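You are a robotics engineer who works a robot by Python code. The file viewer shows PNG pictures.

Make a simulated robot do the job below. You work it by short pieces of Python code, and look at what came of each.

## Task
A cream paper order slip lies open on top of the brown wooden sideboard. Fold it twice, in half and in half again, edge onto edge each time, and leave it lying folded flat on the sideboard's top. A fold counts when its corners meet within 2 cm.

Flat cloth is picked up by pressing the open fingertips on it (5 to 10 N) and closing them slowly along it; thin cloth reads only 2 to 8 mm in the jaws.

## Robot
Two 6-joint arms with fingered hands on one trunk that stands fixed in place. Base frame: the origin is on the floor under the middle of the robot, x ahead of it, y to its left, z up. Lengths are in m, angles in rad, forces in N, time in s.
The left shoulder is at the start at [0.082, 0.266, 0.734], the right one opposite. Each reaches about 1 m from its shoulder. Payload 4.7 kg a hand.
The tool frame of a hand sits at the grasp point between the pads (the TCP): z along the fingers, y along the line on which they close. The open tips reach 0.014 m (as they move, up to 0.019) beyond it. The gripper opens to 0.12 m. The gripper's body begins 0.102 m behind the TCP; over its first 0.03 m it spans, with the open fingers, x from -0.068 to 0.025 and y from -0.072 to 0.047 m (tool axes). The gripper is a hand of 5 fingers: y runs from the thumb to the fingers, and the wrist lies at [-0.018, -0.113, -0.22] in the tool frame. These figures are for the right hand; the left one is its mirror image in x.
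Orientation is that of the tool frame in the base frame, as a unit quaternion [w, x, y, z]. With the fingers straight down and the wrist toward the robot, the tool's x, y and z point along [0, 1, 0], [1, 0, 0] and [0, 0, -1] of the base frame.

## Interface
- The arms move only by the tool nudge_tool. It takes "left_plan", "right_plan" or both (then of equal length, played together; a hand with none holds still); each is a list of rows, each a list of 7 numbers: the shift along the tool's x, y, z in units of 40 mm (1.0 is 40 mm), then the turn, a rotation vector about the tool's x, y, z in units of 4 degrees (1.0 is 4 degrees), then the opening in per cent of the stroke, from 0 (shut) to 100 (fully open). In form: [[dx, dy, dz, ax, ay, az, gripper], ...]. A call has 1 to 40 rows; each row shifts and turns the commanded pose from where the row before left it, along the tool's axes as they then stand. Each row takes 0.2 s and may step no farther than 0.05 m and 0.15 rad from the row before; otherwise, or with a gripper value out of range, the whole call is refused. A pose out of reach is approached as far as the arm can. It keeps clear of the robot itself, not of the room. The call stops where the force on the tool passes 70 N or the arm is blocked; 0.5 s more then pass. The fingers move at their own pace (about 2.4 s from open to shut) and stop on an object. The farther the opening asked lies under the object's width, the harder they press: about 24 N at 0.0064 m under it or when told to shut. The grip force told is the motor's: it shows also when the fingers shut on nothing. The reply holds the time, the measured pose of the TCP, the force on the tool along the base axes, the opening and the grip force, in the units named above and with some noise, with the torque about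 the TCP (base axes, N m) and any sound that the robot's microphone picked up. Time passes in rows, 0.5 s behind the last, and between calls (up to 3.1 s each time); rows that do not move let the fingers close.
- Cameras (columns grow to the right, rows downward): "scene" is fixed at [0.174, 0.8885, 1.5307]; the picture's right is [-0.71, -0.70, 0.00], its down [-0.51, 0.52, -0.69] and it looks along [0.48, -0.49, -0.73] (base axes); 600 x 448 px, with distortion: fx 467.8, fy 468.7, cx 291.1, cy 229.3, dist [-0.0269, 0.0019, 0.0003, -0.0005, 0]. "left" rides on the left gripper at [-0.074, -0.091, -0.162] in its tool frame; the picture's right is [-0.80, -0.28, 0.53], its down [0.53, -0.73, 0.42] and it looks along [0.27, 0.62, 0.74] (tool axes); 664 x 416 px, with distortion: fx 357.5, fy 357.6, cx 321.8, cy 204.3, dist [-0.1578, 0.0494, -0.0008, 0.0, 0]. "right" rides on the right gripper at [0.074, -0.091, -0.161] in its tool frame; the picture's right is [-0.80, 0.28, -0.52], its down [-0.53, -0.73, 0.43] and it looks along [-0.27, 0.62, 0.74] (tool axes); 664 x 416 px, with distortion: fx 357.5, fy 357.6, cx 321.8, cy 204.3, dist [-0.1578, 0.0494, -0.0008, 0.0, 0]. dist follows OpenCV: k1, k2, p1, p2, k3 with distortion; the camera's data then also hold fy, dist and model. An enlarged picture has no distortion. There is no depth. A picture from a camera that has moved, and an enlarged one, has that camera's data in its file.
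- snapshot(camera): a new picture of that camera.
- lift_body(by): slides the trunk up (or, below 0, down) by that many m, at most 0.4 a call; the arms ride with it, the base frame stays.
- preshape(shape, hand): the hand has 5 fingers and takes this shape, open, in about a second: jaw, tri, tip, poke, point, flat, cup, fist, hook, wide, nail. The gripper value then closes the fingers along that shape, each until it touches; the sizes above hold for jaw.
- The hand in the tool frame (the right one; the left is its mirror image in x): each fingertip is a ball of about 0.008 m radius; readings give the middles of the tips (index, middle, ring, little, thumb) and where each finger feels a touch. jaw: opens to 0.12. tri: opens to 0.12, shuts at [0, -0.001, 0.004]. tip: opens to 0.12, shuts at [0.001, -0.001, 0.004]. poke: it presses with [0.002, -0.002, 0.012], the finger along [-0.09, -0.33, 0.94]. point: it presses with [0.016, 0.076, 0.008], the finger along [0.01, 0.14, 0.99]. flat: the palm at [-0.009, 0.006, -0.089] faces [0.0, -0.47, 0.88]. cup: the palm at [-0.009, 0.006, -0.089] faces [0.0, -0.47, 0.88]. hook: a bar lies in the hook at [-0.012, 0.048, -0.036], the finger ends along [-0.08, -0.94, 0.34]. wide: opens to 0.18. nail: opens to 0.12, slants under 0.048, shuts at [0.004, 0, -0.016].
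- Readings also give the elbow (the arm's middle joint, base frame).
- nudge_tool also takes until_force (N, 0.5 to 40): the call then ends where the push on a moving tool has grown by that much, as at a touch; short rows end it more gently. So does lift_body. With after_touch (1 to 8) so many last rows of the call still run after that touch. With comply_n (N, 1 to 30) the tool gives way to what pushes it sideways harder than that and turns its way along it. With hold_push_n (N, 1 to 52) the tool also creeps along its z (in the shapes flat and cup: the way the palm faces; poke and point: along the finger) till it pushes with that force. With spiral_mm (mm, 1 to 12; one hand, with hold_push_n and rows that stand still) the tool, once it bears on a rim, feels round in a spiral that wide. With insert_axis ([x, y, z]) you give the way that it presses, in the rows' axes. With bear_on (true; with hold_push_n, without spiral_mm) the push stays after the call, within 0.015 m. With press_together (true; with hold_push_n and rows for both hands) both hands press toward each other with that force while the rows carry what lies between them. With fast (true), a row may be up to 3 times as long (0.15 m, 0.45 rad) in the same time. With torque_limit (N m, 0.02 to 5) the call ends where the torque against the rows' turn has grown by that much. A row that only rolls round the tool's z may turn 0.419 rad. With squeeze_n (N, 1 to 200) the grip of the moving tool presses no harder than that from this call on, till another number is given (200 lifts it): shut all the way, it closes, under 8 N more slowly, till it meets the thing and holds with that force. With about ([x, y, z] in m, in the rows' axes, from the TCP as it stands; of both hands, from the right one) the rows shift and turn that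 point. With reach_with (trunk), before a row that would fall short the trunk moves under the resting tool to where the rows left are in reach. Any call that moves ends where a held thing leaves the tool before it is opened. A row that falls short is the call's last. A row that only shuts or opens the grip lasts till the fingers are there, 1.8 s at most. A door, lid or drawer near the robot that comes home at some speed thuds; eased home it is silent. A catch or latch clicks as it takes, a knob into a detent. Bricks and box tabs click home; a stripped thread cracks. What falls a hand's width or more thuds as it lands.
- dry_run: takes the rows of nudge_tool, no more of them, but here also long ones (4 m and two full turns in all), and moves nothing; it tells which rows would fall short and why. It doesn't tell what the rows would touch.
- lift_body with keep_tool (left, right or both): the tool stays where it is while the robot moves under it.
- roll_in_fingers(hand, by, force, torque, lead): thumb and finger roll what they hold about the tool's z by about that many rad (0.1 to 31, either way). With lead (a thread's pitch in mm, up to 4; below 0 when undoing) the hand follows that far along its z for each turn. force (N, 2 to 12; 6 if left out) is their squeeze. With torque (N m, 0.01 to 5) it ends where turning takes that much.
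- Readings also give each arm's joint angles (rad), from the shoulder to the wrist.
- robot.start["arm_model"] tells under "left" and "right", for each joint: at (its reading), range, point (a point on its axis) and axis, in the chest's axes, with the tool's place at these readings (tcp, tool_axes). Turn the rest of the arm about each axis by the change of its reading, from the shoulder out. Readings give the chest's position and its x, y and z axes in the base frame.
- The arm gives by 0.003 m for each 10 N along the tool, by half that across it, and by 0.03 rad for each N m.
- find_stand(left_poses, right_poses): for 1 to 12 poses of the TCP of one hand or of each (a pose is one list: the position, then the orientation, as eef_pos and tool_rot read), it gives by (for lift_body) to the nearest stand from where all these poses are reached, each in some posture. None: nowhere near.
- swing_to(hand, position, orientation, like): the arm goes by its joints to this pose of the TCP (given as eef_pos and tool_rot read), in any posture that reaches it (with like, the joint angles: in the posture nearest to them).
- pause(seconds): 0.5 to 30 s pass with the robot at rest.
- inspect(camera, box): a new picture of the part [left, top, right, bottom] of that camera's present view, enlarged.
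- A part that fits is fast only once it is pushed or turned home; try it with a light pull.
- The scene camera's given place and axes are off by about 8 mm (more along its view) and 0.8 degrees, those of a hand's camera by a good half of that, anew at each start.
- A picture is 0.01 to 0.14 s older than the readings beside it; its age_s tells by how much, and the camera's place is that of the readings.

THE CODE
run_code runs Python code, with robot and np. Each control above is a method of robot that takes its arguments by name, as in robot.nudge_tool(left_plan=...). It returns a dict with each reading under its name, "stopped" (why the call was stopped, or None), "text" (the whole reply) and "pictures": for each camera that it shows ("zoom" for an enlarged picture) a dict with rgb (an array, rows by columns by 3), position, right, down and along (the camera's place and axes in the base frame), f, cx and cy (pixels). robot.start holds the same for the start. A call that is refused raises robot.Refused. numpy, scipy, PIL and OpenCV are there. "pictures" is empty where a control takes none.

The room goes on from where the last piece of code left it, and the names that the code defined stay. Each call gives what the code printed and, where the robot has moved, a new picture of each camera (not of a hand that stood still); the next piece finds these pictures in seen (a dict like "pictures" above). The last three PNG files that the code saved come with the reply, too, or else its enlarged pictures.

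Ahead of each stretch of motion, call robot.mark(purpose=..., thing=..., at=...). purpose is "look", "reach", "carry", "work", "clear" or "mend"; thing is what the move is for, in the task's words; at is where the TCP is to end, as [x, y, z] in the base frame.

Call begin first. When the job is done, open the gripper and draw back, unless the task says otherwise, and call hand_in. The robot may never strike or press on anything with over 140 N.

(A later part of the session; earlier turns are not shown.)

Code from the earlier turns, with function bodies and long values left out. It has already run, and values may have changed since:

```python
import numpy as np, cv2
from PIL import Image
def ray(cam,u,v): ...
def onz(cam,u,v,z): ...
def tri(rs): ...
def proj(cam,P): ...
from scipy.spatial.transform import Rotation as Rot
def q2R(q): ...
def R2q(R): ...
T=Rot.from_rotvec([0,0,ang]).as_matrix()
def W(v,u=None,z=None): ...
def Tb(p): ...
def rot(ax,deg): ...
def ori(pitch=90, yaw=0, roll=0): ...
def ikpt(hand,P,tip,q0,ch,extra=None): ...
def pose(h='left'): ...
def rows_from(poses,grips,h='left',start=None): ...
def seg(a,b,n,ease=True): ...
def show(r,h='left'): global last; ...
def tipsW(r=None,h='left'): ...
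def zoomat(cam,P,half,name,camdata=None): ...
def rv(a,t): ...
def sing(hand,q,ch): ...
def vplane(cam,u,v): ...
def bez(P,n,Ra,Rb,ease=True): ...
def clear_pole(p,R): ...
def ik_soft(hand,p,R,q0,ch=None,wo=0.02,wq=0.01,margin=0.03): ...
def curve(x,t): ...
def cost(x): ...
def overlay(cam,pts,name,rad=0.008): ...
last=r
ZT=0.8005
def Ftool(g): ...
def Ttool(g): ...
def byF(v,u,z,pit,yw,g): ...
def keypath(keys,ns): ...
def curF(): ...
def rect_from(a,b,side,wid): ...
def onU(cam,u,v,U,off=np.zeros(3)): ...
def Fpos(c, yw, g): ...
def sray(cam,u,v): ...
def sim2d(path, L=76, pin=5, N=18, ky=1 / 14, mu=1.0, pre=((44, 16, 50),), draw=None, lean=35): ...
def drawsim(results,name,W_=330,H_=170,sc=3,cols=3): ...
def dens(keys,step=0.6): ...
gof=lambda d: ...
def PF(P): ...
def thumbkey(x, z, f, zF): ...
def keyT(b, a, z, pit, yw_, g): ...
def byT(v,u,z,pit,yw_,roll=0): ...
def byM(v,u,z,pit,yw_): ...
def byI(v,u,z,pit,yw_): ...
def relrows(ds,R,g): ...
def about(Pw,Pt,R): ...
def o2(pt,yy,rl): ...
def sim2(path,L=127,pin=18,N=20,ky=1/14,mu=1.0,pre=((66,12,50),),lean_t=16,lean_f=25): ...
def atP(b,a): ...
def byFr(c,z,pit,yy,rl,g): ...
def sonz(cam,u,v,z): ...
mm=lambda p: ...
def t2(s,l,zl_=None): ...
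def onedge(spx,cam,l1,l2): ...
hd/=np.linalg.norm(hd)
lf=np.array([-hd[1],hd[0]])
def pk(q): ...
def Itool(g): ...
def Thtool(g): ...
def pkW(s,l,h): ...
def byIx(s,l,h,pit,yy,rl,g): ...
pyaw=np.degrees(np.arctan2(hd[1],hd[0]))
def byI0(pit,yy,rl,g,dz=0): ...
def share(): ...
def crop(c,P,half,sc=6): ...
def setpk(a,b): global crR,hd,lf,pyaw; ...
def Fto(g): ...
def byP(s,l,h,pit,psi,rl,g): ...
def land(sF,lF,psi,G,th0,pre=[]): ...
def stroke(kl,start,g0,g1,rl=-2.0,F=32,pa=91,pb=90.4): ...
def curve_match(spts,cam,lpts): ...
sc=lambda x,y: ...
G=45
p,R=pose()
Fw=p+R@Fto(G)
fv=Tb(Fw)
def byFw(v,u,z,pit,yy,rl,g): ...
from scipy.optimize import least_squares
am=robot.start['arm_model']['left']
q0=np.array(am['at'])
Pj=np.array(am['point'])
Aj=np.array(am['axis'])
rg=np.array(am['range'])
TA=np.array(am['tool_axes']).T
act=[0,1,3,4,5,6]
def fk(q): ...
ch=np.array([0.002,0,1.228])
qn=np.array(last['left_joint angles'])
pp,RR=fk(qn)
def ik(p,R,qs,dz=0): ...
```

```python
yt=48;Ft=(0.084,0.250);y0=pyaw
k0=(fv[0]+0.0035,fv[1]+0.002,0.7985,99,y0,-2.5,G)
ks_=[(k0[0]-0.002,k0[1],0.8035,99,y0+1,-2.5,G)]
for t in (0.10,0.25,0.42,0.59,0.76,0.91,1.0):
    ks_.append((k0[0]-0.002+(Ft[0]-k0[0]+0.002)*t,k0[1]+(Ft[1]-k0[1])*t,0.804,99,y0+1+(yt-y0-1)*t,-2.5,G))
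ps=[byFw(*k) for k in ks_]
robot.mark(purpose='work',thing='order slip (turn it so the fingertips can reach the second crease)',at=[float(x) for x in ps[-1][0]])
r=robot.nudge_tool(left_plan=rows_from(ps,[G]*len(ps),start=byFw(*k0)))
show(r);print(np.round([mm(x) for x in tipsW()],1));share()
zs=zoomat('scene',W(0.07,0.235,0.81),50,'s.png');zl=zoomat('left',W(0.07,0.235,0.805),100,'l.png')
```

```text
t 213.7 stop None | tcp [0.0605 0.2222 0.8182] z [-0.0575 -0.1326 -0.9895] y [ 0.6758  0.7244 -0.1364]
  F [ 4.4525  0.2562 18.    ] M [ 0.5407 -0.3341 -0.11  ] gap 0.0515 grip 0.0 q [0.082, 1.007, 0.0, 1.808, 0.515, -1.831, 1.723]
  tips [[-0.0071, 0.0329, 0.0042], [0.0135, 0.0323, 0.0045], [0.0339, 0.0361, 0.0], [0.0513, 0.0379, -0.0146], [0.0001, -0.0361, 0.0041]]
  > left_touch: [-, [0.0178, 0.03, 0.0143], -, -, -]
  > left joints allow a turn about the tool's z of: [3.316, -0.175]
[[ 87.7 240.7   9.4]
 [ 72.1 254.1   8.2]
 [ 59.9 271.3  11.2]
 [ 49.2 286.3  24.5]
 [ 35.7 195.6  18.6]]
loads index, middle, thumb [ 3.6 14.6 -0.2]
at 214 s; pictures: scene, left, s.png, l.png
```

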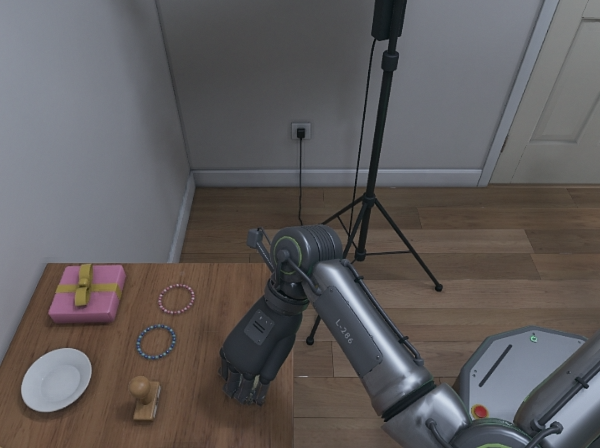

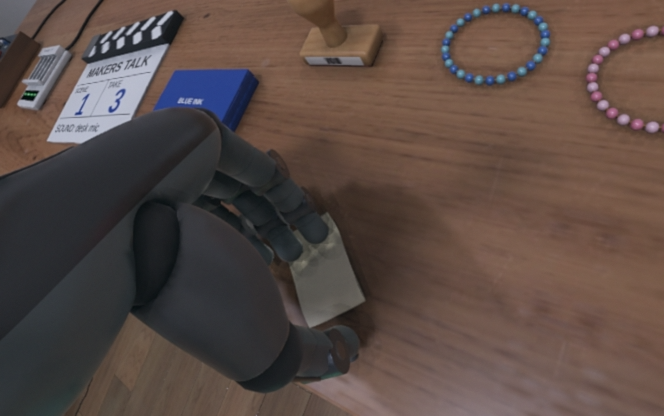

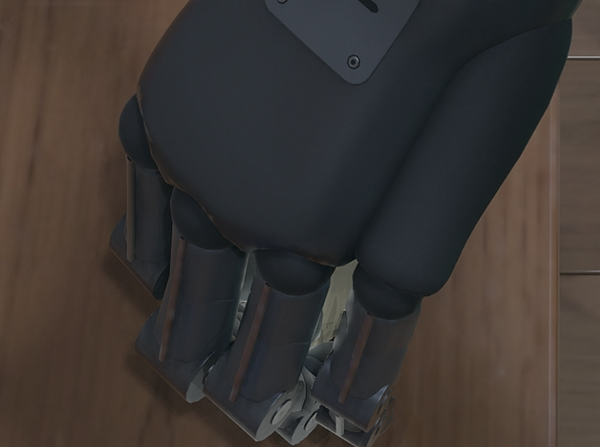

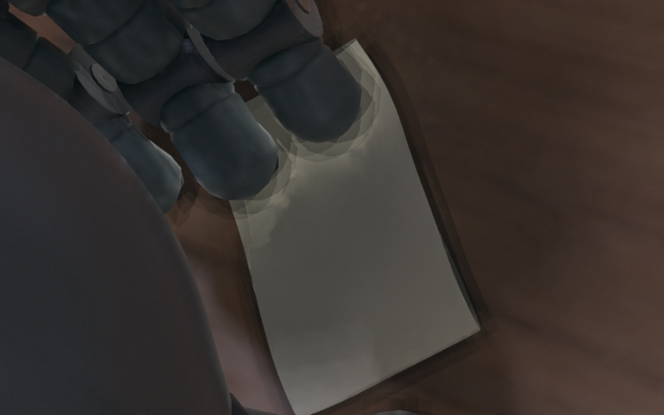

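```python
a=mm(onz(zl,480,329,ZT+.003));b=mm(onz(zl,355,38,ZT+.003));setpk(a,b);print(a,b,pyaw)
G=29
kl=ks_[-1];f=pk(mm(W(kl[0],kl[1],kl[2])));print(f)
ps0=kl[4]-pyaw
keys=[(f[0],f[1],f[2],99,ps0,-2.5,45),(f[0]-1,f[1],13,99,ps0,-2.5,45),(f[0]-6,f[1],36,98,ps0,-1,45),(f[0]-5,f[1],54,94,ps0-6,0,35)]
kp=[tuple(k) for k in keypath(keys,[2,2,2])]
P1=[byP(*k) for k in kp];g1=[45,45,45,45,38,G]
tcp=pkW(22,17,63)
yA=kl[4]-13;yB=pyaw-180
P1.append((tcp,o2(90,yA,0)));g1.append(G)
rows=rows_from(P1,g1,start=ps[-1])
w=np.array([0.6,0.9,1,1,1,1,1,0.85,0.5]);w=w/w.sum()*(yA-yB)
rows+=[[0,0,0,0,0,float(x/4),G] for x in w]
print(w)
robot.mark(purpose='reach',thing='order slip (fingertips to the second crease)',at=[float(x) for x in tcp])
r=robot.nudge_tool(left_plan=rows)
show(r);print([pk(mm(x)).tolist() for x in tipsW()])
zs=zoomat('scene',pkW(30,19,8),50,'s.png');zl=zoomat('left',pkW(30,19,8),90,'l.png')
```

```text
[ 59.4 200.    3. ] [101.8 245.    3. ] 46.70394858302777
[53.3 16.4  3.5]
[12.8634 19.2951 21.439  21.439  21.439  21.439  21.439  18.2231 10.7195]
t 218.3 stop None | tcp [0.058  0.2283 0.8574] z [ 0.0029 -0.0056 -1.    ] y [-0.6915 -0.7224  0.002 ]
  F [ 0.2898 -0.7043 -0.3   ] M [-0.0071  0.007   0.    ] gap 0.0342 grip 0.1 q [0.272, 1.148, 0.0, 1.14, 1.73, -1.801, -1.773]
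  tips [[-0.0068, 0.0257, 0.0056], [0.0116, 0.0256, 0.0053], [0.0329, 0.027, -0.0001], [0.0509, 0.0295, -0.0141], [0.0002, -0.0271, 0.0032]]
  > left joints allow a turn about the tool's z of: [0.175, -3.142]
[[-6.0, 27.4, 51.3], [-6.1, 9.0, 51.7], [-7.7, -12.3, 57.3], [-10.3, -30.2, 71.4], [46.7, 20.0, 53.6]]
at 218 s; pictures: scene, left, s.png, l.png
```

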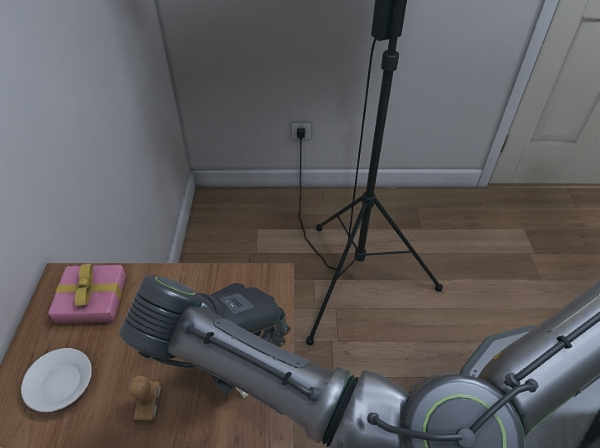

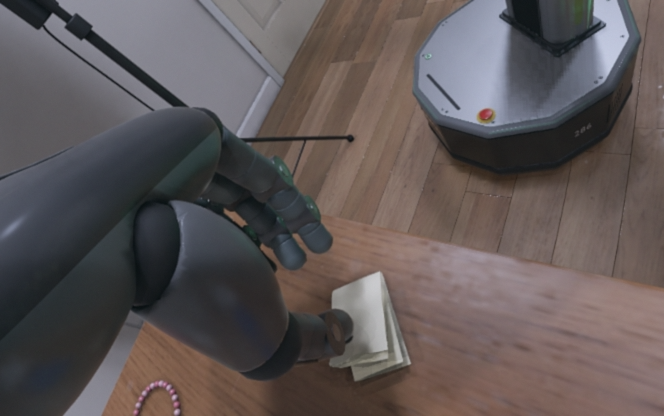

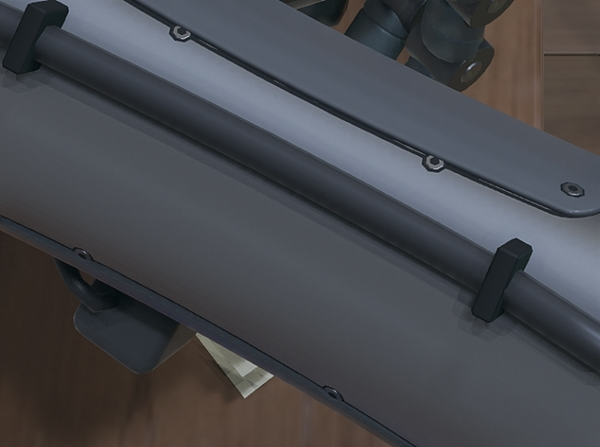

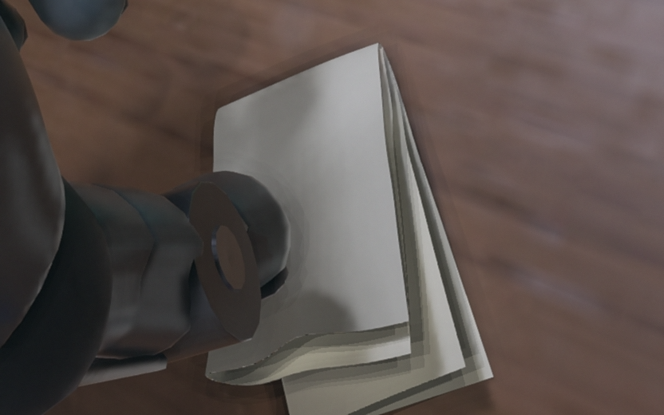

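```python
cl=mm(onz(zl,379,43,ZT+.002));cr=mm(onz(zl,216,110,ZT+.003));af=mm(onz(zl,493,377,ZT+.0005))
print(pk(cl),pk(cr),pk(af),'scene A-far',pk(mm(sonz(zs,245,398,ZT+.0005))))
def setpkL(cl,af):
    h_=(af[:2]-cl[:2])/np.linalg.norm(af[:2]-cl[:2]);l_=np.array([-h_[1],h_[0]]);a=cl[:2]-37.7*l_;setpk(a,a+h_)
setpkL(cl,af);print(pyaw,pk(cl),pk(cr),pk(af))
def corner(cam,px,hs=(.005,.01,.015,.02,.025,.03,.035)):
    return [pk(mm(onz(cam,*px,ZT+h))).tolist() for h in hs]
for n_,px in (('A-near',(408,321)),('B-near',(410,354)),('B-far',(464,367)),('topR',(207,376))): print(n_,corner(zl,px))
print([pk(mm(x)).tolist() for x in tipsW()],pk(mm(np.array(zl['position']))))
z2=zoomat('left',pkW(15,30,5),56,'l.png');z3=zoomat('left',pkW(55,22,12),56,'l2.png')
```

```text
[ 5.4 39.   2. ] [0.4 1.5 3. ] [67.7 32.4  0.5] scene A-far [70.8 36.9  0.5]
40.660843329103024 [ 0.  37.7  2. ] [-1.  -0.2  3. ] [62.6 37.7  0.5]
A-near [[50.8, 27.7, 5.0], [51.9, 29.5, 10.0], [53.0, 31.3, 15.0], [54.2, 33.1, 20.0], [55.4, 35.0, 25.0], [56.5, 36.7, 30.0], [57.7, 38.5, 35.0]]
B-near [[55.8, 26.3, 5.0], [56.9, 28.1, 10.0], [58.0, 30.0, 15.0], [58.9, 31.8, 20.0], [59.9, 33.7, 25.0], [61.0, 35.5, 30.0], [62.0, 37.3, 35.0]]
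B-far [[60.6, 34.8, 5.0], [61.4, 36.5, 10.0], [62.3, 38.1, 15.0], [63.2, 39.8, 20.0], [64.2, 41.4, 25.0], [65.1, 43.1, 30.0], [66.0, 44.7, 35.0]]
topR [[47.8, -13.6, 5.0], [49.0, -10.8, 10.0], [50.2, -8.1, 15.0], [51.4, -5.3, 20.0], [52.6, -2.5, 25.0], [53.8, 0.3, 30.0], [55.0, 3.1, 35.0]]
[[-10.2, 24.9, 51.3], [-8.3, 6.6, 51.7], [-7.6, -14.7, 57.3], [-8.3, -32.8, 71.4], [43.1, 23.1, 53.6]] [ 99.4 104.8 217.9]
at 218 s; pictures: l.png, l2.png
```

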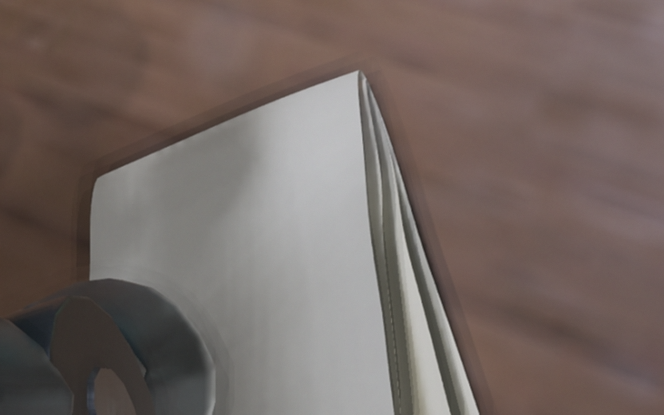

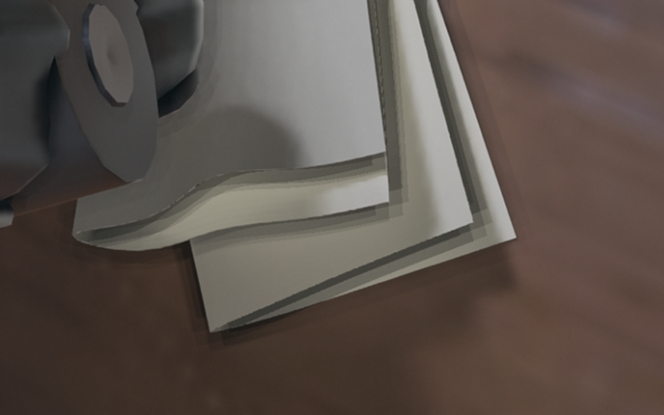

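```python
def byTh(s,l,h,pit,yy,rl,g):
    R=o2(pit,yy,rl);return (pkW(s,l,h)-R@Thtool(g),R)
G=29;yy=-137.5;sT=56;lT=27
ks=[(45.5,25,47,87,-135.5,0,G),(48.5,lT,40,85,yy,0,G)]
for th in (25,19,13,8,3):
    t=np.radians(th);s=sT+9.7*t
    ks.append((s*np.cos(t)-9.7*np.sin(t),lT,1.0+s*np.sin(t)+9.7*np.cos(t),84.5,yy,0,G))
ks+=[(sT,lT,10.3,84.5,yy,0,G),(sT,lT,7.5,84.5,yy,0,G)]
poses=[byTh(*k) for k in ks]
rows=rows_from(poses,[G]*len(ks))
print(robot.dry_run(left_plan=rows)['text'])
robot.mark(purpose='work',thing='order slip (hold it with the thumb and crease the second fold with the fingertips)',at=[float(x) for x in poses[-1][0]])
r=robot.nudge_tool(left_plan=rows)
show(r);print([pk(mm(x)).tolist() for x in tipsW()]);share()
zl=zoomat('left',pkW(25,19,3),100,'l.png')
```

```text
every row is in reach
left fingertips at the last pose, as now bent (base frame): [[0.461, 0.652, 0.811], [0.481, 0.651, 0.811], [0.501, 0.65, 0.816], [0.519, 0.648, 0.83], [0.471, 0.705, 0.807]]
t 220.8 stop None | tcp [0.0643 0.24   0.8166] z [-0.0716 -0.0582 -0.9957] y [-0.733 -0.674  0.092]
  F [-0.6399  0.3472  7.2   ] M [ 0.1568 -0.1257  0.04  ] gap 0.035 grip 0.0 q [0.37, 1.065, 0.0, 0.864, 1.632, -1.913, -2.011]
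  tips [[-0.0068, 0.0257, 0.0056], [0.0116, 0.0256, 0.0053], [0.0329, 0.027, -0.0001], [0.0509, 0.0295, -0.0141], [-0.0005, -0.0264, 0.0031]]
  > left_touch: [-, -, -, -, [-0.0057, -0.0286, 0.0142]]
  > left joints allow a turn about the tool's z of: [0.175, -3.316]
[[2.2, 31.4, 12.9], [2.9, 13.0, 13.1], [2.8, -8.3, 18.5], [2.2, -26.4, 32.6], [54.5, 26.9, 10.6]]
loads index, middle, thumb [ 0.8 -1.1  7.5]
at 221 s; pictures: scene, left, l.png
```

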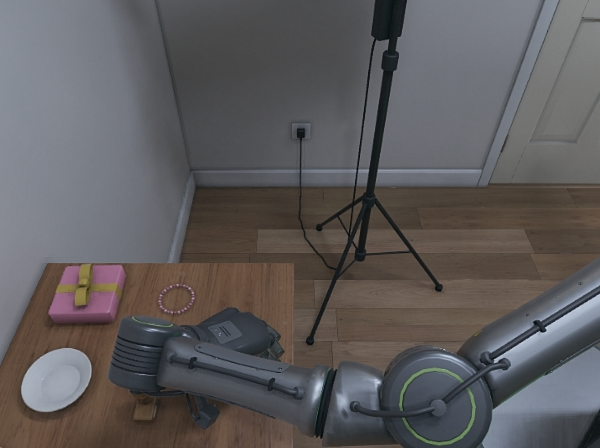

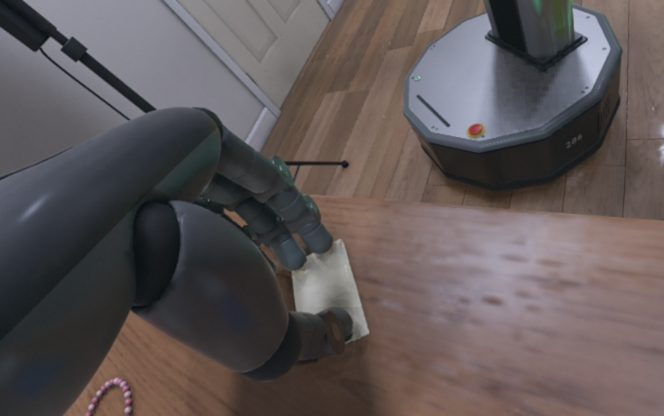

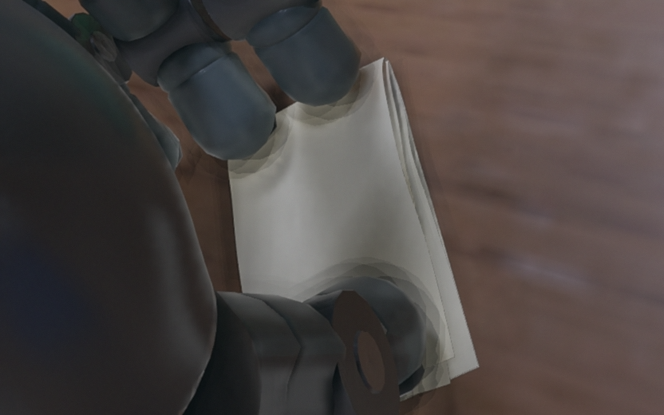

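```python
for h in (.001,.003):
    print(h,[pk(mm(onz(zl,*px,ZT+h))).tolist() for px in [(384,58),(297,103),(228,163),(243,290),(479,366),(453,357)]])
z2=zoomat('left',pkW(5,25,3),56,'l.png')
for tp in tipsW()[:2]:
    print(np.round(proj(z2,tp),1),np.round(proj(z2,tp-[0,0,0.012]),1))
```

```text
0.001 [[0.5, 36.2, 1.0], [-0.7, 15.6, 1.0], [3.8, -2.7, 1.0], [31.2, -4.3, 1.0], [62.9, 36.3, 1.0], [59.8, 32.5, 1.0]]
0.003 [[2.0, 37.0, 3.0], [0.9, 16.6, 3.0], [5.3, -1.5, 3.0], [32.4, -3.0, 3.0], [63.7, 37.0, 3.0], [60.7, 33.3, 3.0]]
[327.5 116.3] [388.8 165. ]
[184.  205.8] [249.2 250.2]
at 221 s; pictures: l.png
```

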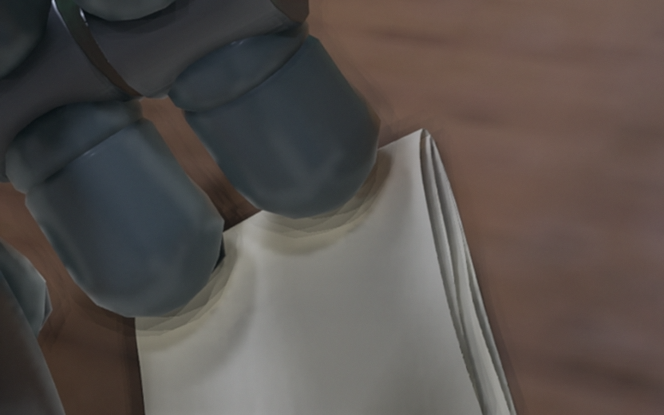

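```python
kl=ks[-1]
ks2=[(kl[0]-9.7*np.radians(p_-84.5)*0.3,kl[1],kl[2],p_,yy,-0.5,G) for p_ in (86,88,89.7,90.6,90.6,90.6,90.6,90.6,90.6,90.6)]
poses2=[byTh(*k) for k in ks2]
r=robot.nudge_tool(left_plan=rows_from(poses2,[G]*len(ks2),start=poses[-1]),hold_push_n=38)
show(r);print([pk(mm(x)).tolist() for x in tipsW()]);share()
zl=zoomat('left',pkW(25,19,3),100,'l.png');z2=zoomat('left',pkW(5,25,3),56,'l2.png')
```

```text
t 223.2 stop None | tcp [0.0608 0.2371 0.8134] z [-0.004   0.0128 -0.9999] y [-0.7389 -0.6737 -0.0057]
  F [-3.0999 -1.1621 39.1   ] M [-0.0955  0.3597  0.01  ] gap 0.0325 grip 1.1 q [0.332, 1.063, 0.0, 0.979, 1.581, -1.861, -1.944]
  tips [[-0.008, 0.0224, 0.0044], [0.0128, 0.0218, 0.003], [0.0313, 0.0189, 0.0], [0.0498, 0.0223, -0.014], [-0.0009, -0.021, 0.0021]]
  > left_mean force: [-2.15, -2.34, 36.75]
  > left_touch: [[-0.012, 0.0224, 0.0145], -, -, -, [-0.005, -0.0236, 0.0145]]
  > right_mean force: [-0.28, -0.11, 0.21]
  > left joints allow a turn about the tool's z of: [0.175, -3.316]
[[1.4, 33.0, 8.5], [2.6, 12.2, 9.6], [6.0, -6.2, 12.4], [3.1, -25.0, 26.2], [45.0, 27.1, 10.9]]
loads index, middle, thumb [22.8  3.  13.3]
at 223 s; pictures: scene, right, left, l.png, l2.png
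```

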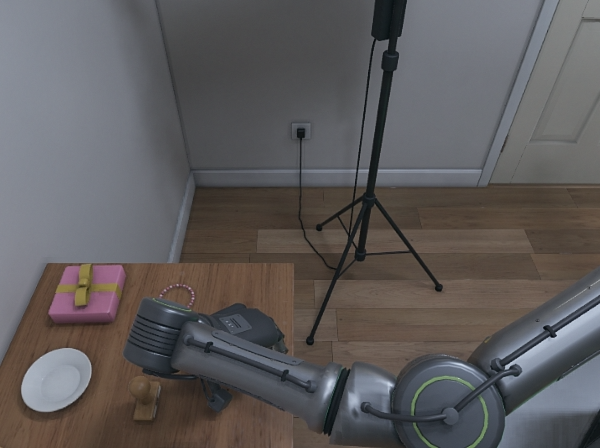

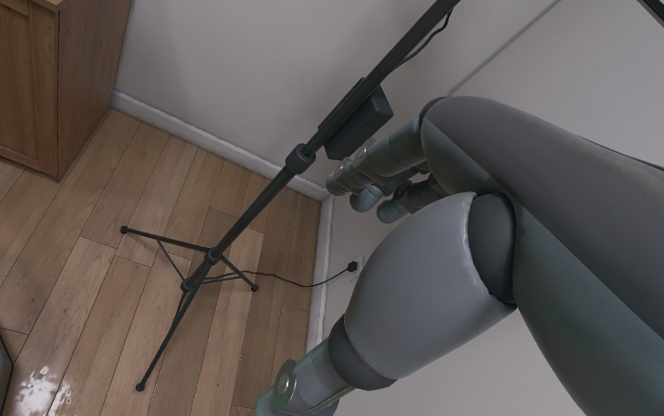

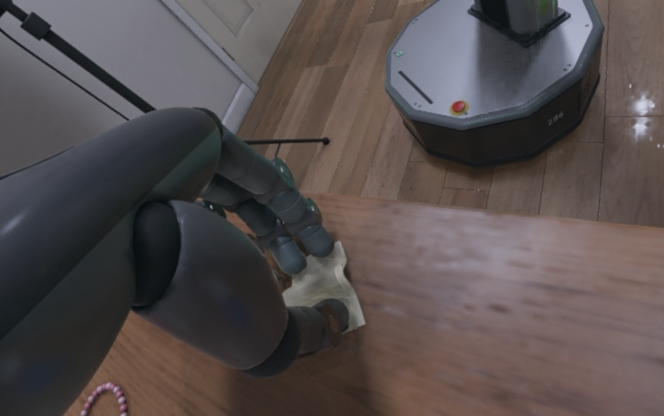

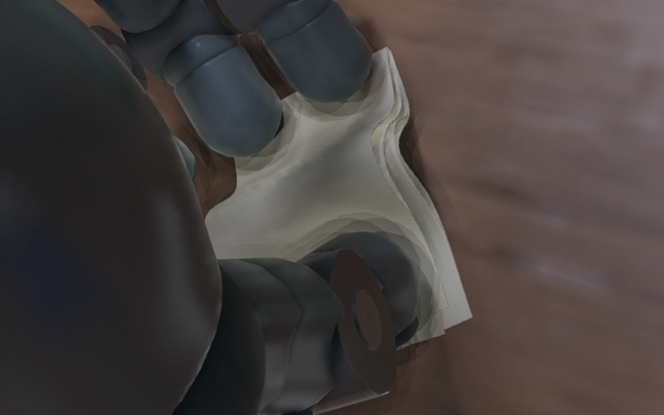

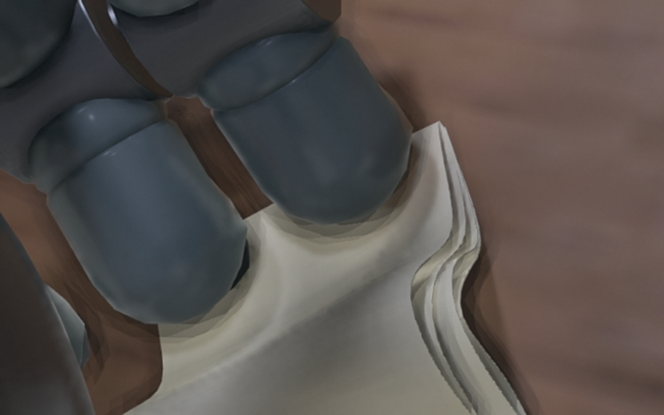

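```python
kl=ks2[-1];R0=poses2[-1][1];p0=poses2[-1][0]
hv=T@np.r_[hd,0]
seq=[(0.0,90.3,-1.5,32),(1.6,90.0,-2.3,35),(3.2,89.8,-2.5,38),(4.4,89.7,-2.5,41),(4.4,89.7,-2.5,44),(3.0,89.7,-2.5,47),(1.5,89.7,-2.5,47)]
poses3=[(p0+hv*d/1000,o2(pt,yy,rl)) for d,pt,rl,g in seq]
robot.mark(purpose='mend',thing='order slip (pull the arch flat again)',at=[float(x) for x in poses3[-1][0]])
r=robot.nudge_tool(left_plan=rows_from(poses3,[s[-1] for s in seq],start=poses2[-1]),hold_push_n=34)
show(r);print([pk(mm(x)).tolist() for x in tipsW()]);share()
zl=zoomat('left',pkW(25,19,3),100,'l.png');z2=zoomat('left',pkW(10,25,3),56,'l2.png')
```

```text
t 225.8 stop None | tcp [0.065  0.2389 0.8136] z [-0.0264  0.0302 -0.9992] y [-0.7376 -0.6752 -0.0009]
  F [-1.0459 -1.4954 33.6   ] M [-0.0424 -0.0004 -0.01  ] gap 0.0591 grip 9.5 q [0.365, 1.052, 0.0, 0.934, 1.548, -1.894, -1.951]
  tips [[-0.0067, 0.0433, 0.0053], [0.0132, 0.0338, 0.003], [0.033, 0.0352, -0.0001], [0.0501, 0.0382, -0.0148], [0.0, -0.0349, 0.0037]]
  > left_touch: [[-0.0109, 0.045, 0.0134], [0.0182, 0.032, 0.0124], -, -, [-0.005, -0.0385, 0.014]]
  > left joints allow a turn about the tool's z of: [0.175, -3.316]
[[-15.2, 29.7, 8.0], [-5.1, 10.0, 9.5], [-5.8, -9.9, 11.8], [-8.3, -27.7, 25.8], [63.3, 25.4, 9.4]]
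loads index, middle, thumb [ 9.   7.  17.7]
at 226 s; pictures: scene, left, l.png, l2.png
```

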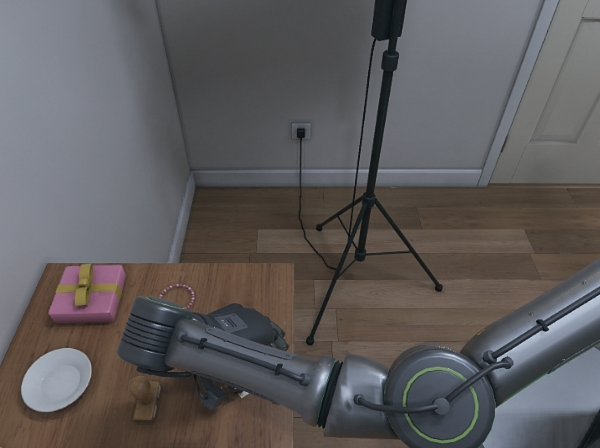

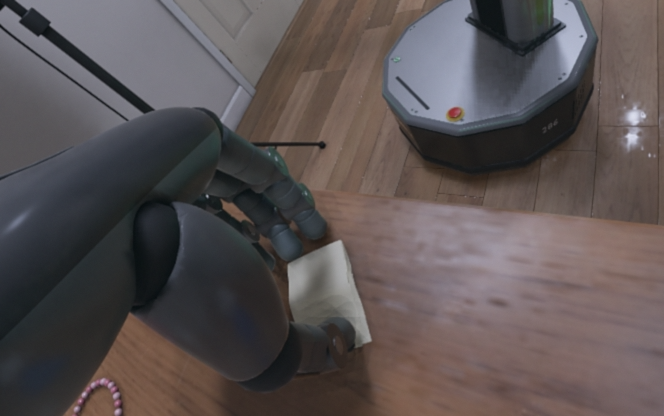

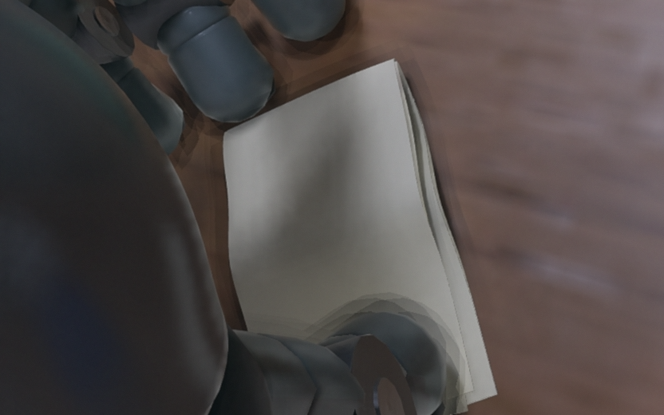

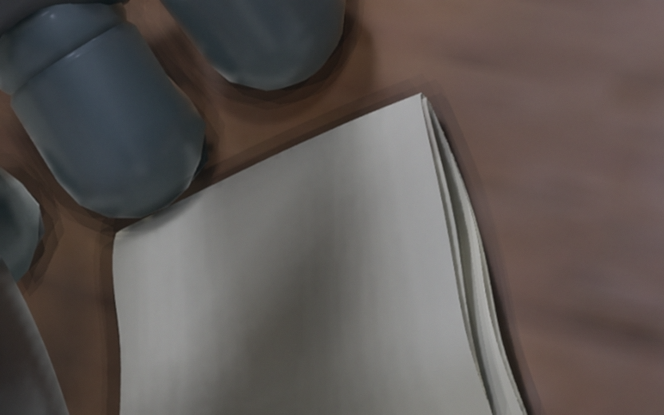

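```python
p0,R0=poses3[-1]
up=np.array([0,0,1.]);lv=T@np.r_[lf,0]
seq=[(0,0,6,89.7,-2.5,53),(-1,0,14,89.5,-2.5,53),(-2,0,26,89,-2,53),(-4,-1,42,88,-1,48),(-6,-4,54,87,0,38),(-7,-7,59,86,0,30),(-7,-8,60,85.5,0,30)]
poses4=[(p0+(hv*a+lv*b+up*c)/1000,o2(pt,yy,rl)) for a,b,c,pt,rl,g in seq]
robot.mark(purpose='work',thing='order slip (move on along the second crease)',at=[float(x) for x in poses4[-1][0]])
r=robot.nudge_tool(left_plan=rows_from(poses4,[s[-1] for s in seq],start=poses3[-1]))
show(r);print([pk(mm(x)).tolist() for x in tipsW()])
zl=zoomat('left',pkW(35,19,8),90,'l.png');zs=zoomat('scene',pkW(50,25,8),50,'s.png')
```

```text
t 228.8 stop None | tcp [0.0648 0.2303 0.8559] z [-0.0601 -0.0471 -0.9971] y [-0.734  -0.6749  0.0761]
  F [-0.3584  0.4915  0.6   ] M [ 0.0143 -0.014   0.    ] gap 0.0364 grip 0.0 q [0.361, 1.11, 0.0, 0.983, 1.698, -1.922, -1.894]
  tips [[-0.0066, 0.0257, 0.0038], [0.0136, 0.027, 0.0055], [0.0318, 0.0269, 0.0002], [0.0516, 0.0306, -0.0146], [-0.0001, -0.0265, 0.0026]]
  > left joints allow a turn about the tool's z of: [0.0, -3.142]
[[-3.5, 23.6, 53.6], [-4.3, 3.3, 51.9], [-3.2, -14.9, 57.1], [-5.1, -34.8, 72.0], [48.8, 18.9, 50.8]]
at 229 s; pictures: scene, right, left, l.png, s.png
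```

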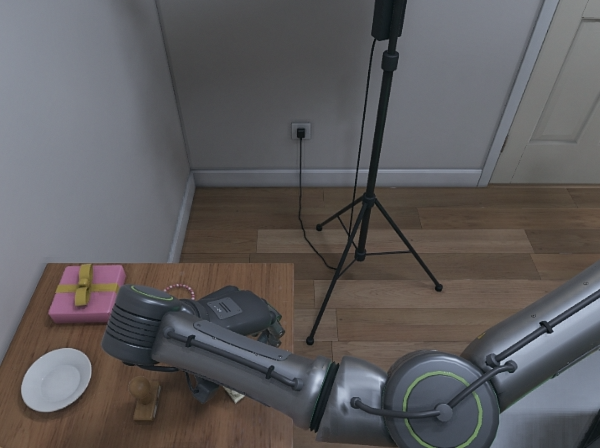

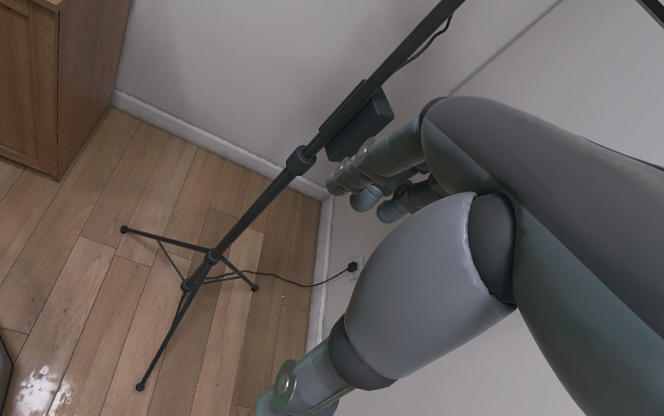

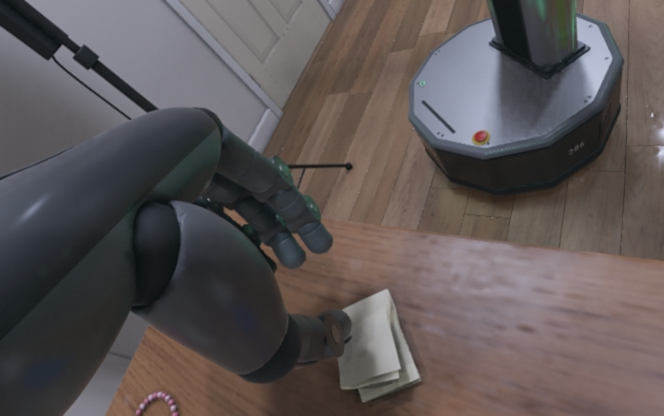

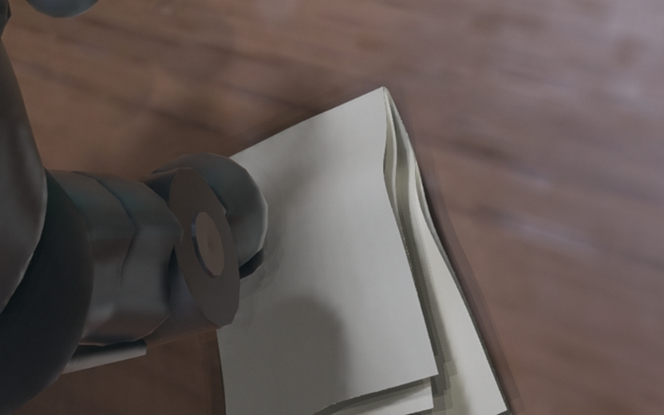

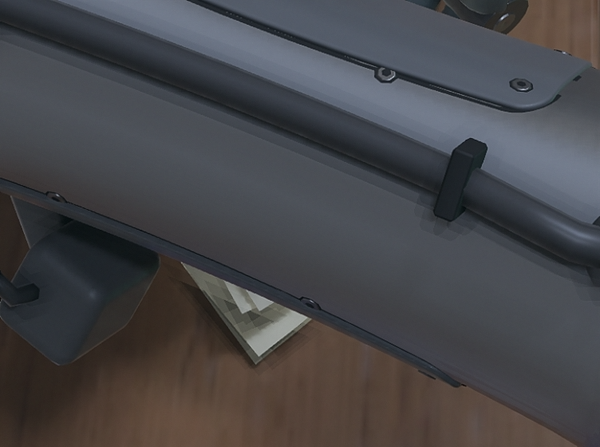

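```python
z2=zoomat('left',pkW(60,25,10),70,'l.png')
cl=mm(onz(zl,385,87,ZT+.0015));print(pk(cl))
im=Image.fromarray(zs['rgb']).crop((170,250,330,375)).resize((960,750),Image.LANCZOS);im.save('a.png')
```

```text
[17.5 34.9  1.5]
at 229 s; pictures: l.png, a.png
```

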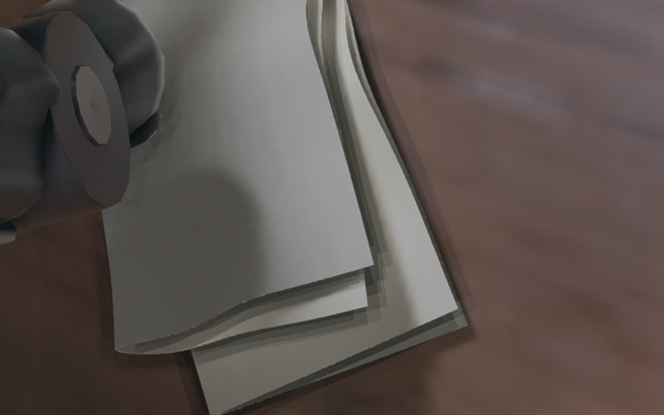

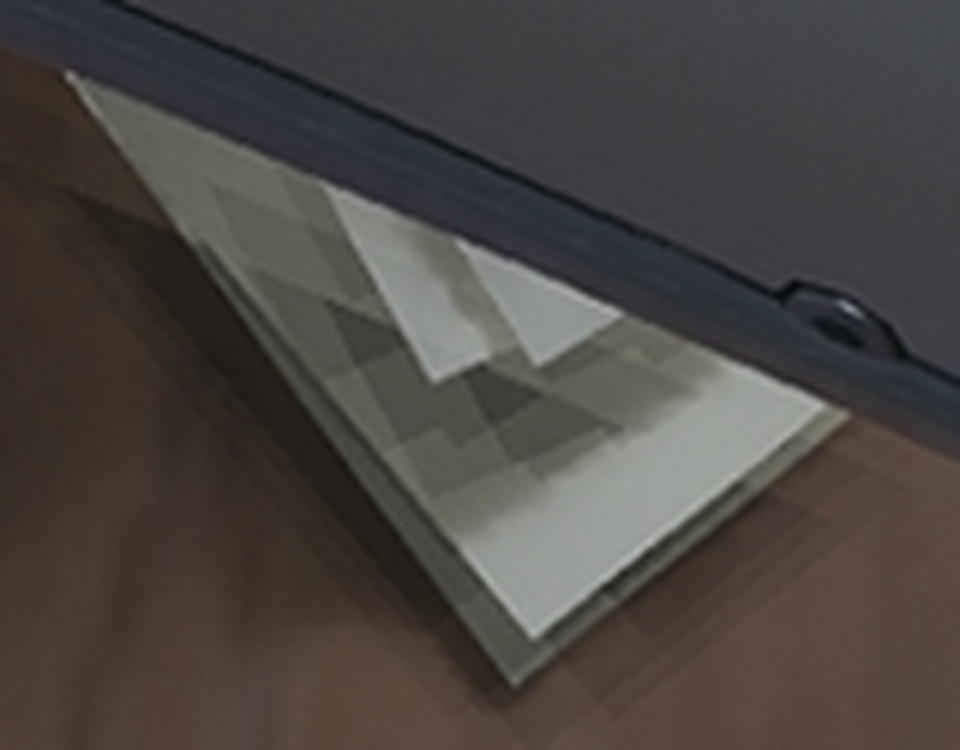

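```python
sc=lambda x,y:(170+x/6,250+y/6)
S=dict(Af=sc(516,686),Bf=sc(533,639),Bn=sc(435,383),An=sc(539,367));L=dict(Af=(468,326),Bf=(459,309),Bn=(367,307),An=(374,264))
afL=onz(z2,*L['Af'],ZT+.0005);afS=sonz(zs,*S['Af'],ZT+.0005);off=afL-afS;print('off',T.T@off*1000)
setpkL(cl,mm(afL));print(pyaw,pk(mm(afL)))
for k in S:
    o,d=sray(zs,*S[k]);P,e=tri([(o+off,d),ray(z2,*L[k])]);print(k,pk(mm(P)),np.round(np.array(e)*1000,1))
print('topR',corner(z2,(116,349)));print('An',corner(z2,L['An']));print('botR',corner(z2,(207,416),(0.001,)))
print([pk(mm(x)).tolist() for x in tipsW()])
```

```text
off [ 2.2995 -5.7038  0.    ]
40.67271028761346 [60.9 37.7  0.5]
Af [60.9 37.7  0.5] [0. 0.]
Bf [60.5 39.7  8.4] [0. 0.]
Bn [59.2 32.2 20.2] [0.1 0.1]
An [55.9 35.8 23.5] [0.1 0.1]
topR [[48.3, -10.9, 5.0], [49.6, -8.3, 10.0], [51.1, -5.7, 15.0], [52.4, -3.0, 20.0], [53.8, -0.5, 25.0], [55.2, 2.2, 30.0], [56.5, 4.8, 35.0]]
An [[51.0, 29.9, 5.0], [52.3, 31.5, 10.0], [53.6, 33.0, 15.0], [54.9, 34.7, 20.0], [56.3, 36.3, 25.0], [57.6, 37.9, 30.0], [58.9, 39.6, 35.0]]
botR [[59.5, -1.6, 1.0]]
[[-21.1, 26.4, 53.6], [-21.9, 6.1, 51.9], [-20.8, -12.1, 57.1], [-22.6, -32.0, 72.0], [31.3, 21.6, 50.8]]
at 229 s; pictures: none, as the robot has not moved
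```

```python
G=27;sT=54;lT=20.7
def landT(sT,lT,G,th0,pre):
    ks=list(pre)
    for th in np.linspace(th0,3,max(3,int(round(th0/6))+1)):
        t=np.radians(th);s=sT+9.7*t
        ks.append((s*np.cos(t)-9.7*np.sin(t),lT,1.0+s*np.sin(t)+9.7*np.cos(t),84.5,yy,0,G))
    return ks+[(sT,lT,10.3,84.5,yy,0,G),(sT,lT,7.5,84.5,yy,0,G)]
ks=landT(sT,lT,G,22,[(37,21.3,47,85.3,yy,0,G),(45,lT,40,85,yy,0,G)])
poses=[byTh(*k) for k in ks]
rows=rows_from(poses,[G]*len(ks))
d=robot.dry_run(left_plan=rows)['text'];print(d)
if d.startswith('every'):
    robot.mark(purpose='work',thing='order slip (hold it with the thumb and crease the second fold with the fingertips)',at=[float(x) for x in poses[-1][0]])
    r=robot.nudge_tool(left_plan=rows)
    show(r);print([pk(mm(x)).tolist() for x in tipsW()]);share()
    zl=zoomat('left',pkW(25,19,3),100,'l.png');z2=zoomat('left',pkW(5,19,3),56,'l2.png')
```

```text
every row is in reach
left fingertips at the last pose, as now bent (base frame): [[0.472, 0.667, 0.813], [0.492, 0.665, 0.812], [0.511, 0.665, 0.817], [0.53, 0.662, 0.832], [0.482, 0.72, 0.809]]
t 230.9 stop None | tcp [0.0834 0.2444 0.8174] z [-0.0703 -0.0653 -0.9954] y [-0.7329 -0.6735  0.096 ]
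  F [1.4085 0.5797 7.9   ] M [ 0.1571 -0.154   0.    ] gap 0.0304 grip 0.1 q [0.459, 1.051, 0.0, 0.709, 1.55, -1.948, -2.107]
  tips [[-0.0069, 0.024, 0.0048], [0.0124, 0.025, 0.0038], [0.0319, 0.0248, 0.0001], [0.0512, 0.0287, -0.0146], [-0.0007, -0.025, 0.0047]]
  > left_touch: [-, -, -, -, [-0.0034, -0.0292, 0.0152]]
  > left joints allow a turn about the tool's z of: [0.0, -3.491]
[[3.8, 25.2, 14.4], [3.5, 5.8, 15.5], [4.7, -13.6, 19.2], [2.9, -33.0, 34.2], [52.7, 20.6, 9.8]]
loads index, middle, thumb [ 0.5 -0.7  8.1]
at 231 s; pictures: scene, left, l.png, l2.png
```

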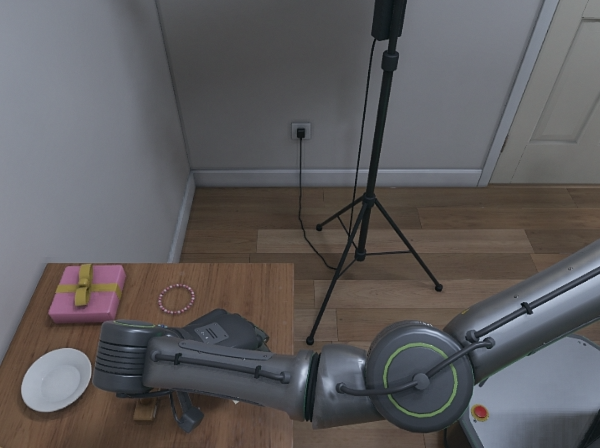

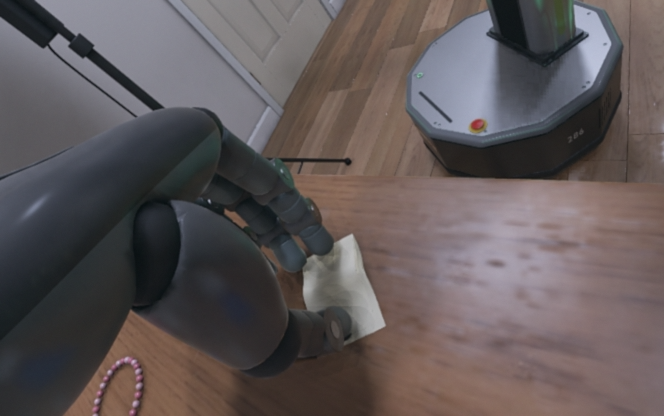

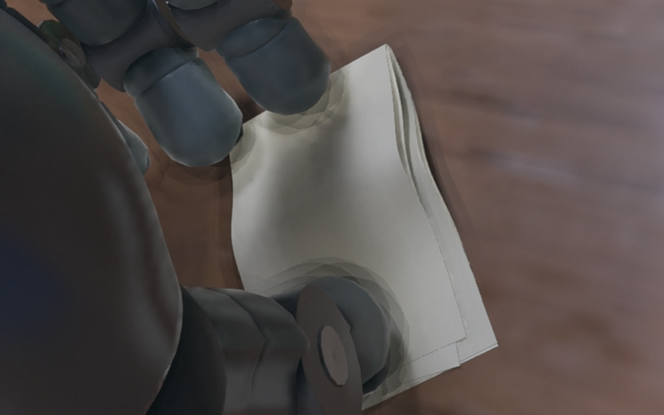

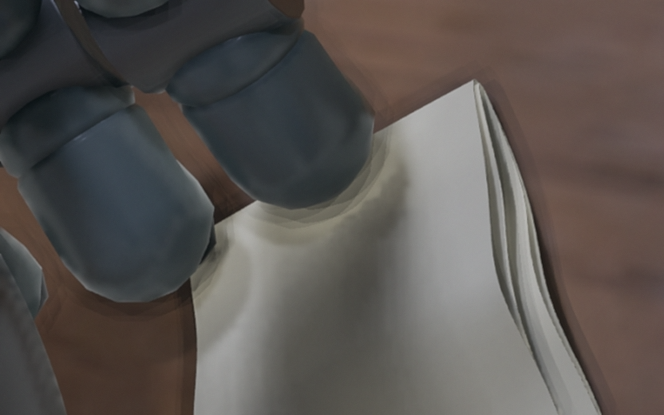

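```python
kl=ks[-1]
seq=[(86,30,0),(88,30,0),(89.5,30,0),(90.2,33,1.2),(90.3,33,1.6),(90.3,36,2.8),(90.3,36,3.2)]+[(90.3,36,3.2)]*4
poses2=[byTh(kl[0]-0.3+ds,kl[1],kl[2],p_,yy,-2.2*min(1,(i+1)/3),g) for i,(p_,g,ds) in enumerate(seq)]
r=robot.nudge_tool(left_plan=rows_from(poses2,[s[1] for s in seq],start=poses[-1]),hold_push_n=38)
show(r);print([pk(mm(x)).tolist() for x in tipsW()]);share()
zl=zoomat('left',pkW(25,19,3),100,'l.png');z2=zoomat('left',pkW(5,19,3),56,'l2.png')
```

```text
t 233.9 stop None | tcp [0.0804 0.2403 0.8134] z [-0.0235  0.0301 -0.9993] y [-0.7377 -0.6752 -0.003 ]
  F [ 3.2161  3.709  37.7   ] M [-0.0577  0.1126  0.01  ] gap 0.0423 grip 0.0 q [0.428, 1.042, 0.0, 0.827, 1.491, -1.913, -2.019]
  tips [[-0.0075, 0.0321, 0.0041], [0.013, 0.0272, 0.0039], [0.0322, 0.0302, -0.0004], [0.0511, 0.0326, -0.0143], [0.0003, -0.0297, 0.0028]]
  > left_mean force: [-0.88, 5.01, 38.39]
  > left_touch: [[-0.011, 0.0328, 0.014], [0.0182, 0.0245, 0.0133], -, -, [-0.0057, -0.0325, 0.0151]]
  > right_mean force: [-0.19, 0.15, 0.2]
  > left joints allow a turn about the tool's z of: [0.175, -3.316]
[[-8.9, 24.6, 9.0], [-3.4, 4.3, 8.4], [-5.7, -15.1, 12.0], [-7.6, -34.6, 25.1], [53.1, 18.7, 10.2]]
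loads index, middle, thumb [15.   6.6 16.2]
at 234 s; pictures: scene, right, left, l.png, l2.png
```

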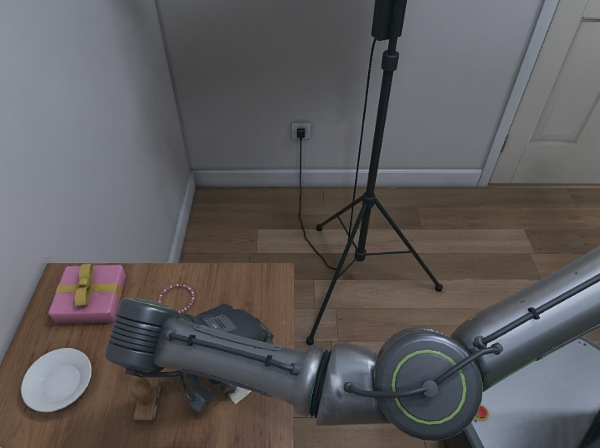

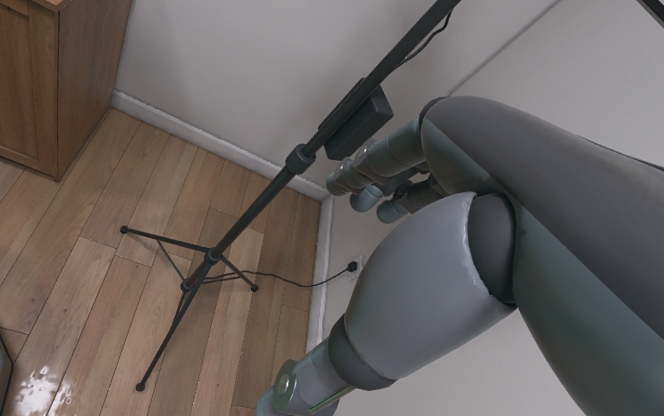

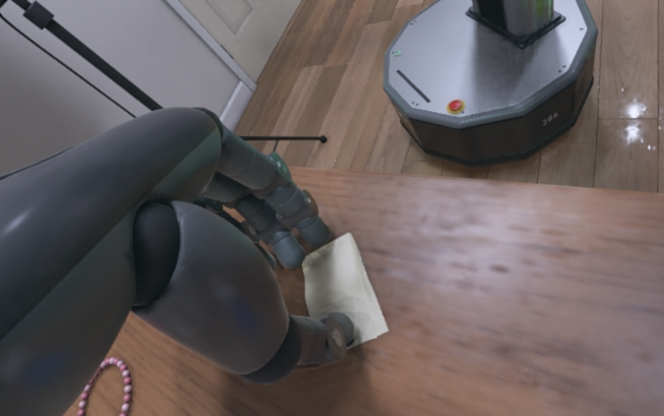

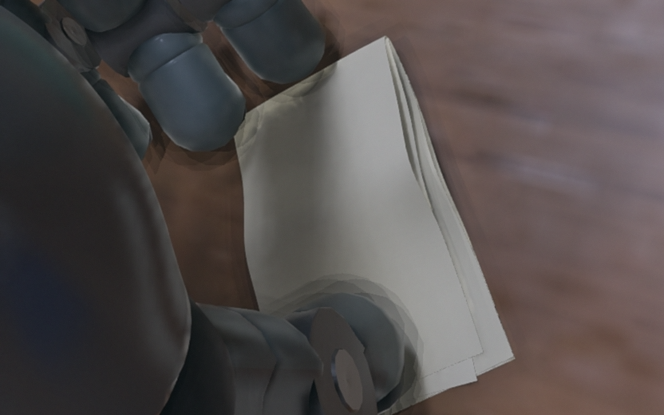

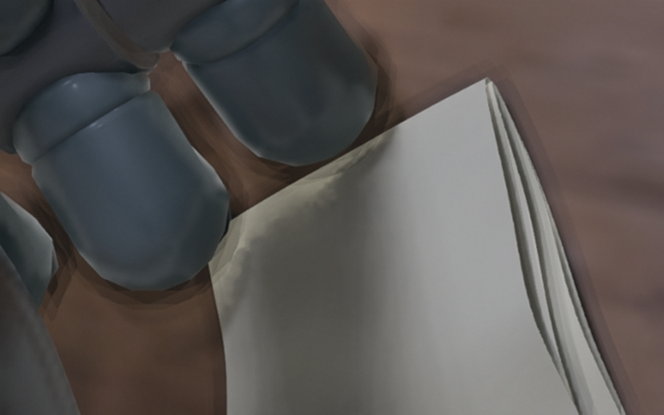

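```python
s0=kl[0]+2.9
seq=[(87,4,36),(84,7,36),(84,7,31),(84,7,26),(84,7,26)]
poses3=[byTh(s0,kl[1],kl[2]+dz,p_,yy,-2.2,g) for p_,dz,g in seq]
rows=rows_from(poses3,[36,36,31,26,26],start=poses2[-1])
robot.mark(purpose='mend',thing='order slip (fingertips back onto the second crease)',at=[float(x) for x in poses3[-1][0]])
r=robot.nudge_tool(left_plan=rows,squeeze_n=1)
show(r);print([pk(mm(x)).tolist() for x in tipsW()]);share()
zl=zoomat('left',pkW(25,19,3),100,'l.png');z2=zoomat('left',pkW(5,19,3),56,'l2.png')
```

```text
t 235.2 stop None | tcp [0.0888 0.2458 0.8163] z [-0.0796 -0.0267 -0.9965] y [-0.7372 -0.6712  0.0769]
  F [ 3.4444  2.0848 24.5   ] M [ 0.6281 -0.5878 -0.03  ] gap 0.0479 grip 1.4 q [0.52, 1.033, 0.0, 0.621, 1.459, -1.972, -2.147]
  tips [[-0.0068, 0.0347, 0.0049], [0.0134, 0.0308, 0.0048], [0.0319, 0.0276, -0.0001], [0.0507, 0.0306, -0.0139], [0.0002, -0.031, 0.0037]]
  > left_touch: [-, -, -, -, [-0.0034, -0.0348, 0.0143]]
  > left joints allow a turn about the tool's z of: [0.0, -3.491]
[[-1.8, 22.6, 13.8], [2.7, 2.6, 12.9], [6.7, -15.9, 16.9], [5.2, -35.2, 30.3], [64.0, 17.5, 9.7]]
loads index, middle, thumb [ 3.2 -4.4 25.7]
at 236 s; pictures: scene, left, l.png, l2.png
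```

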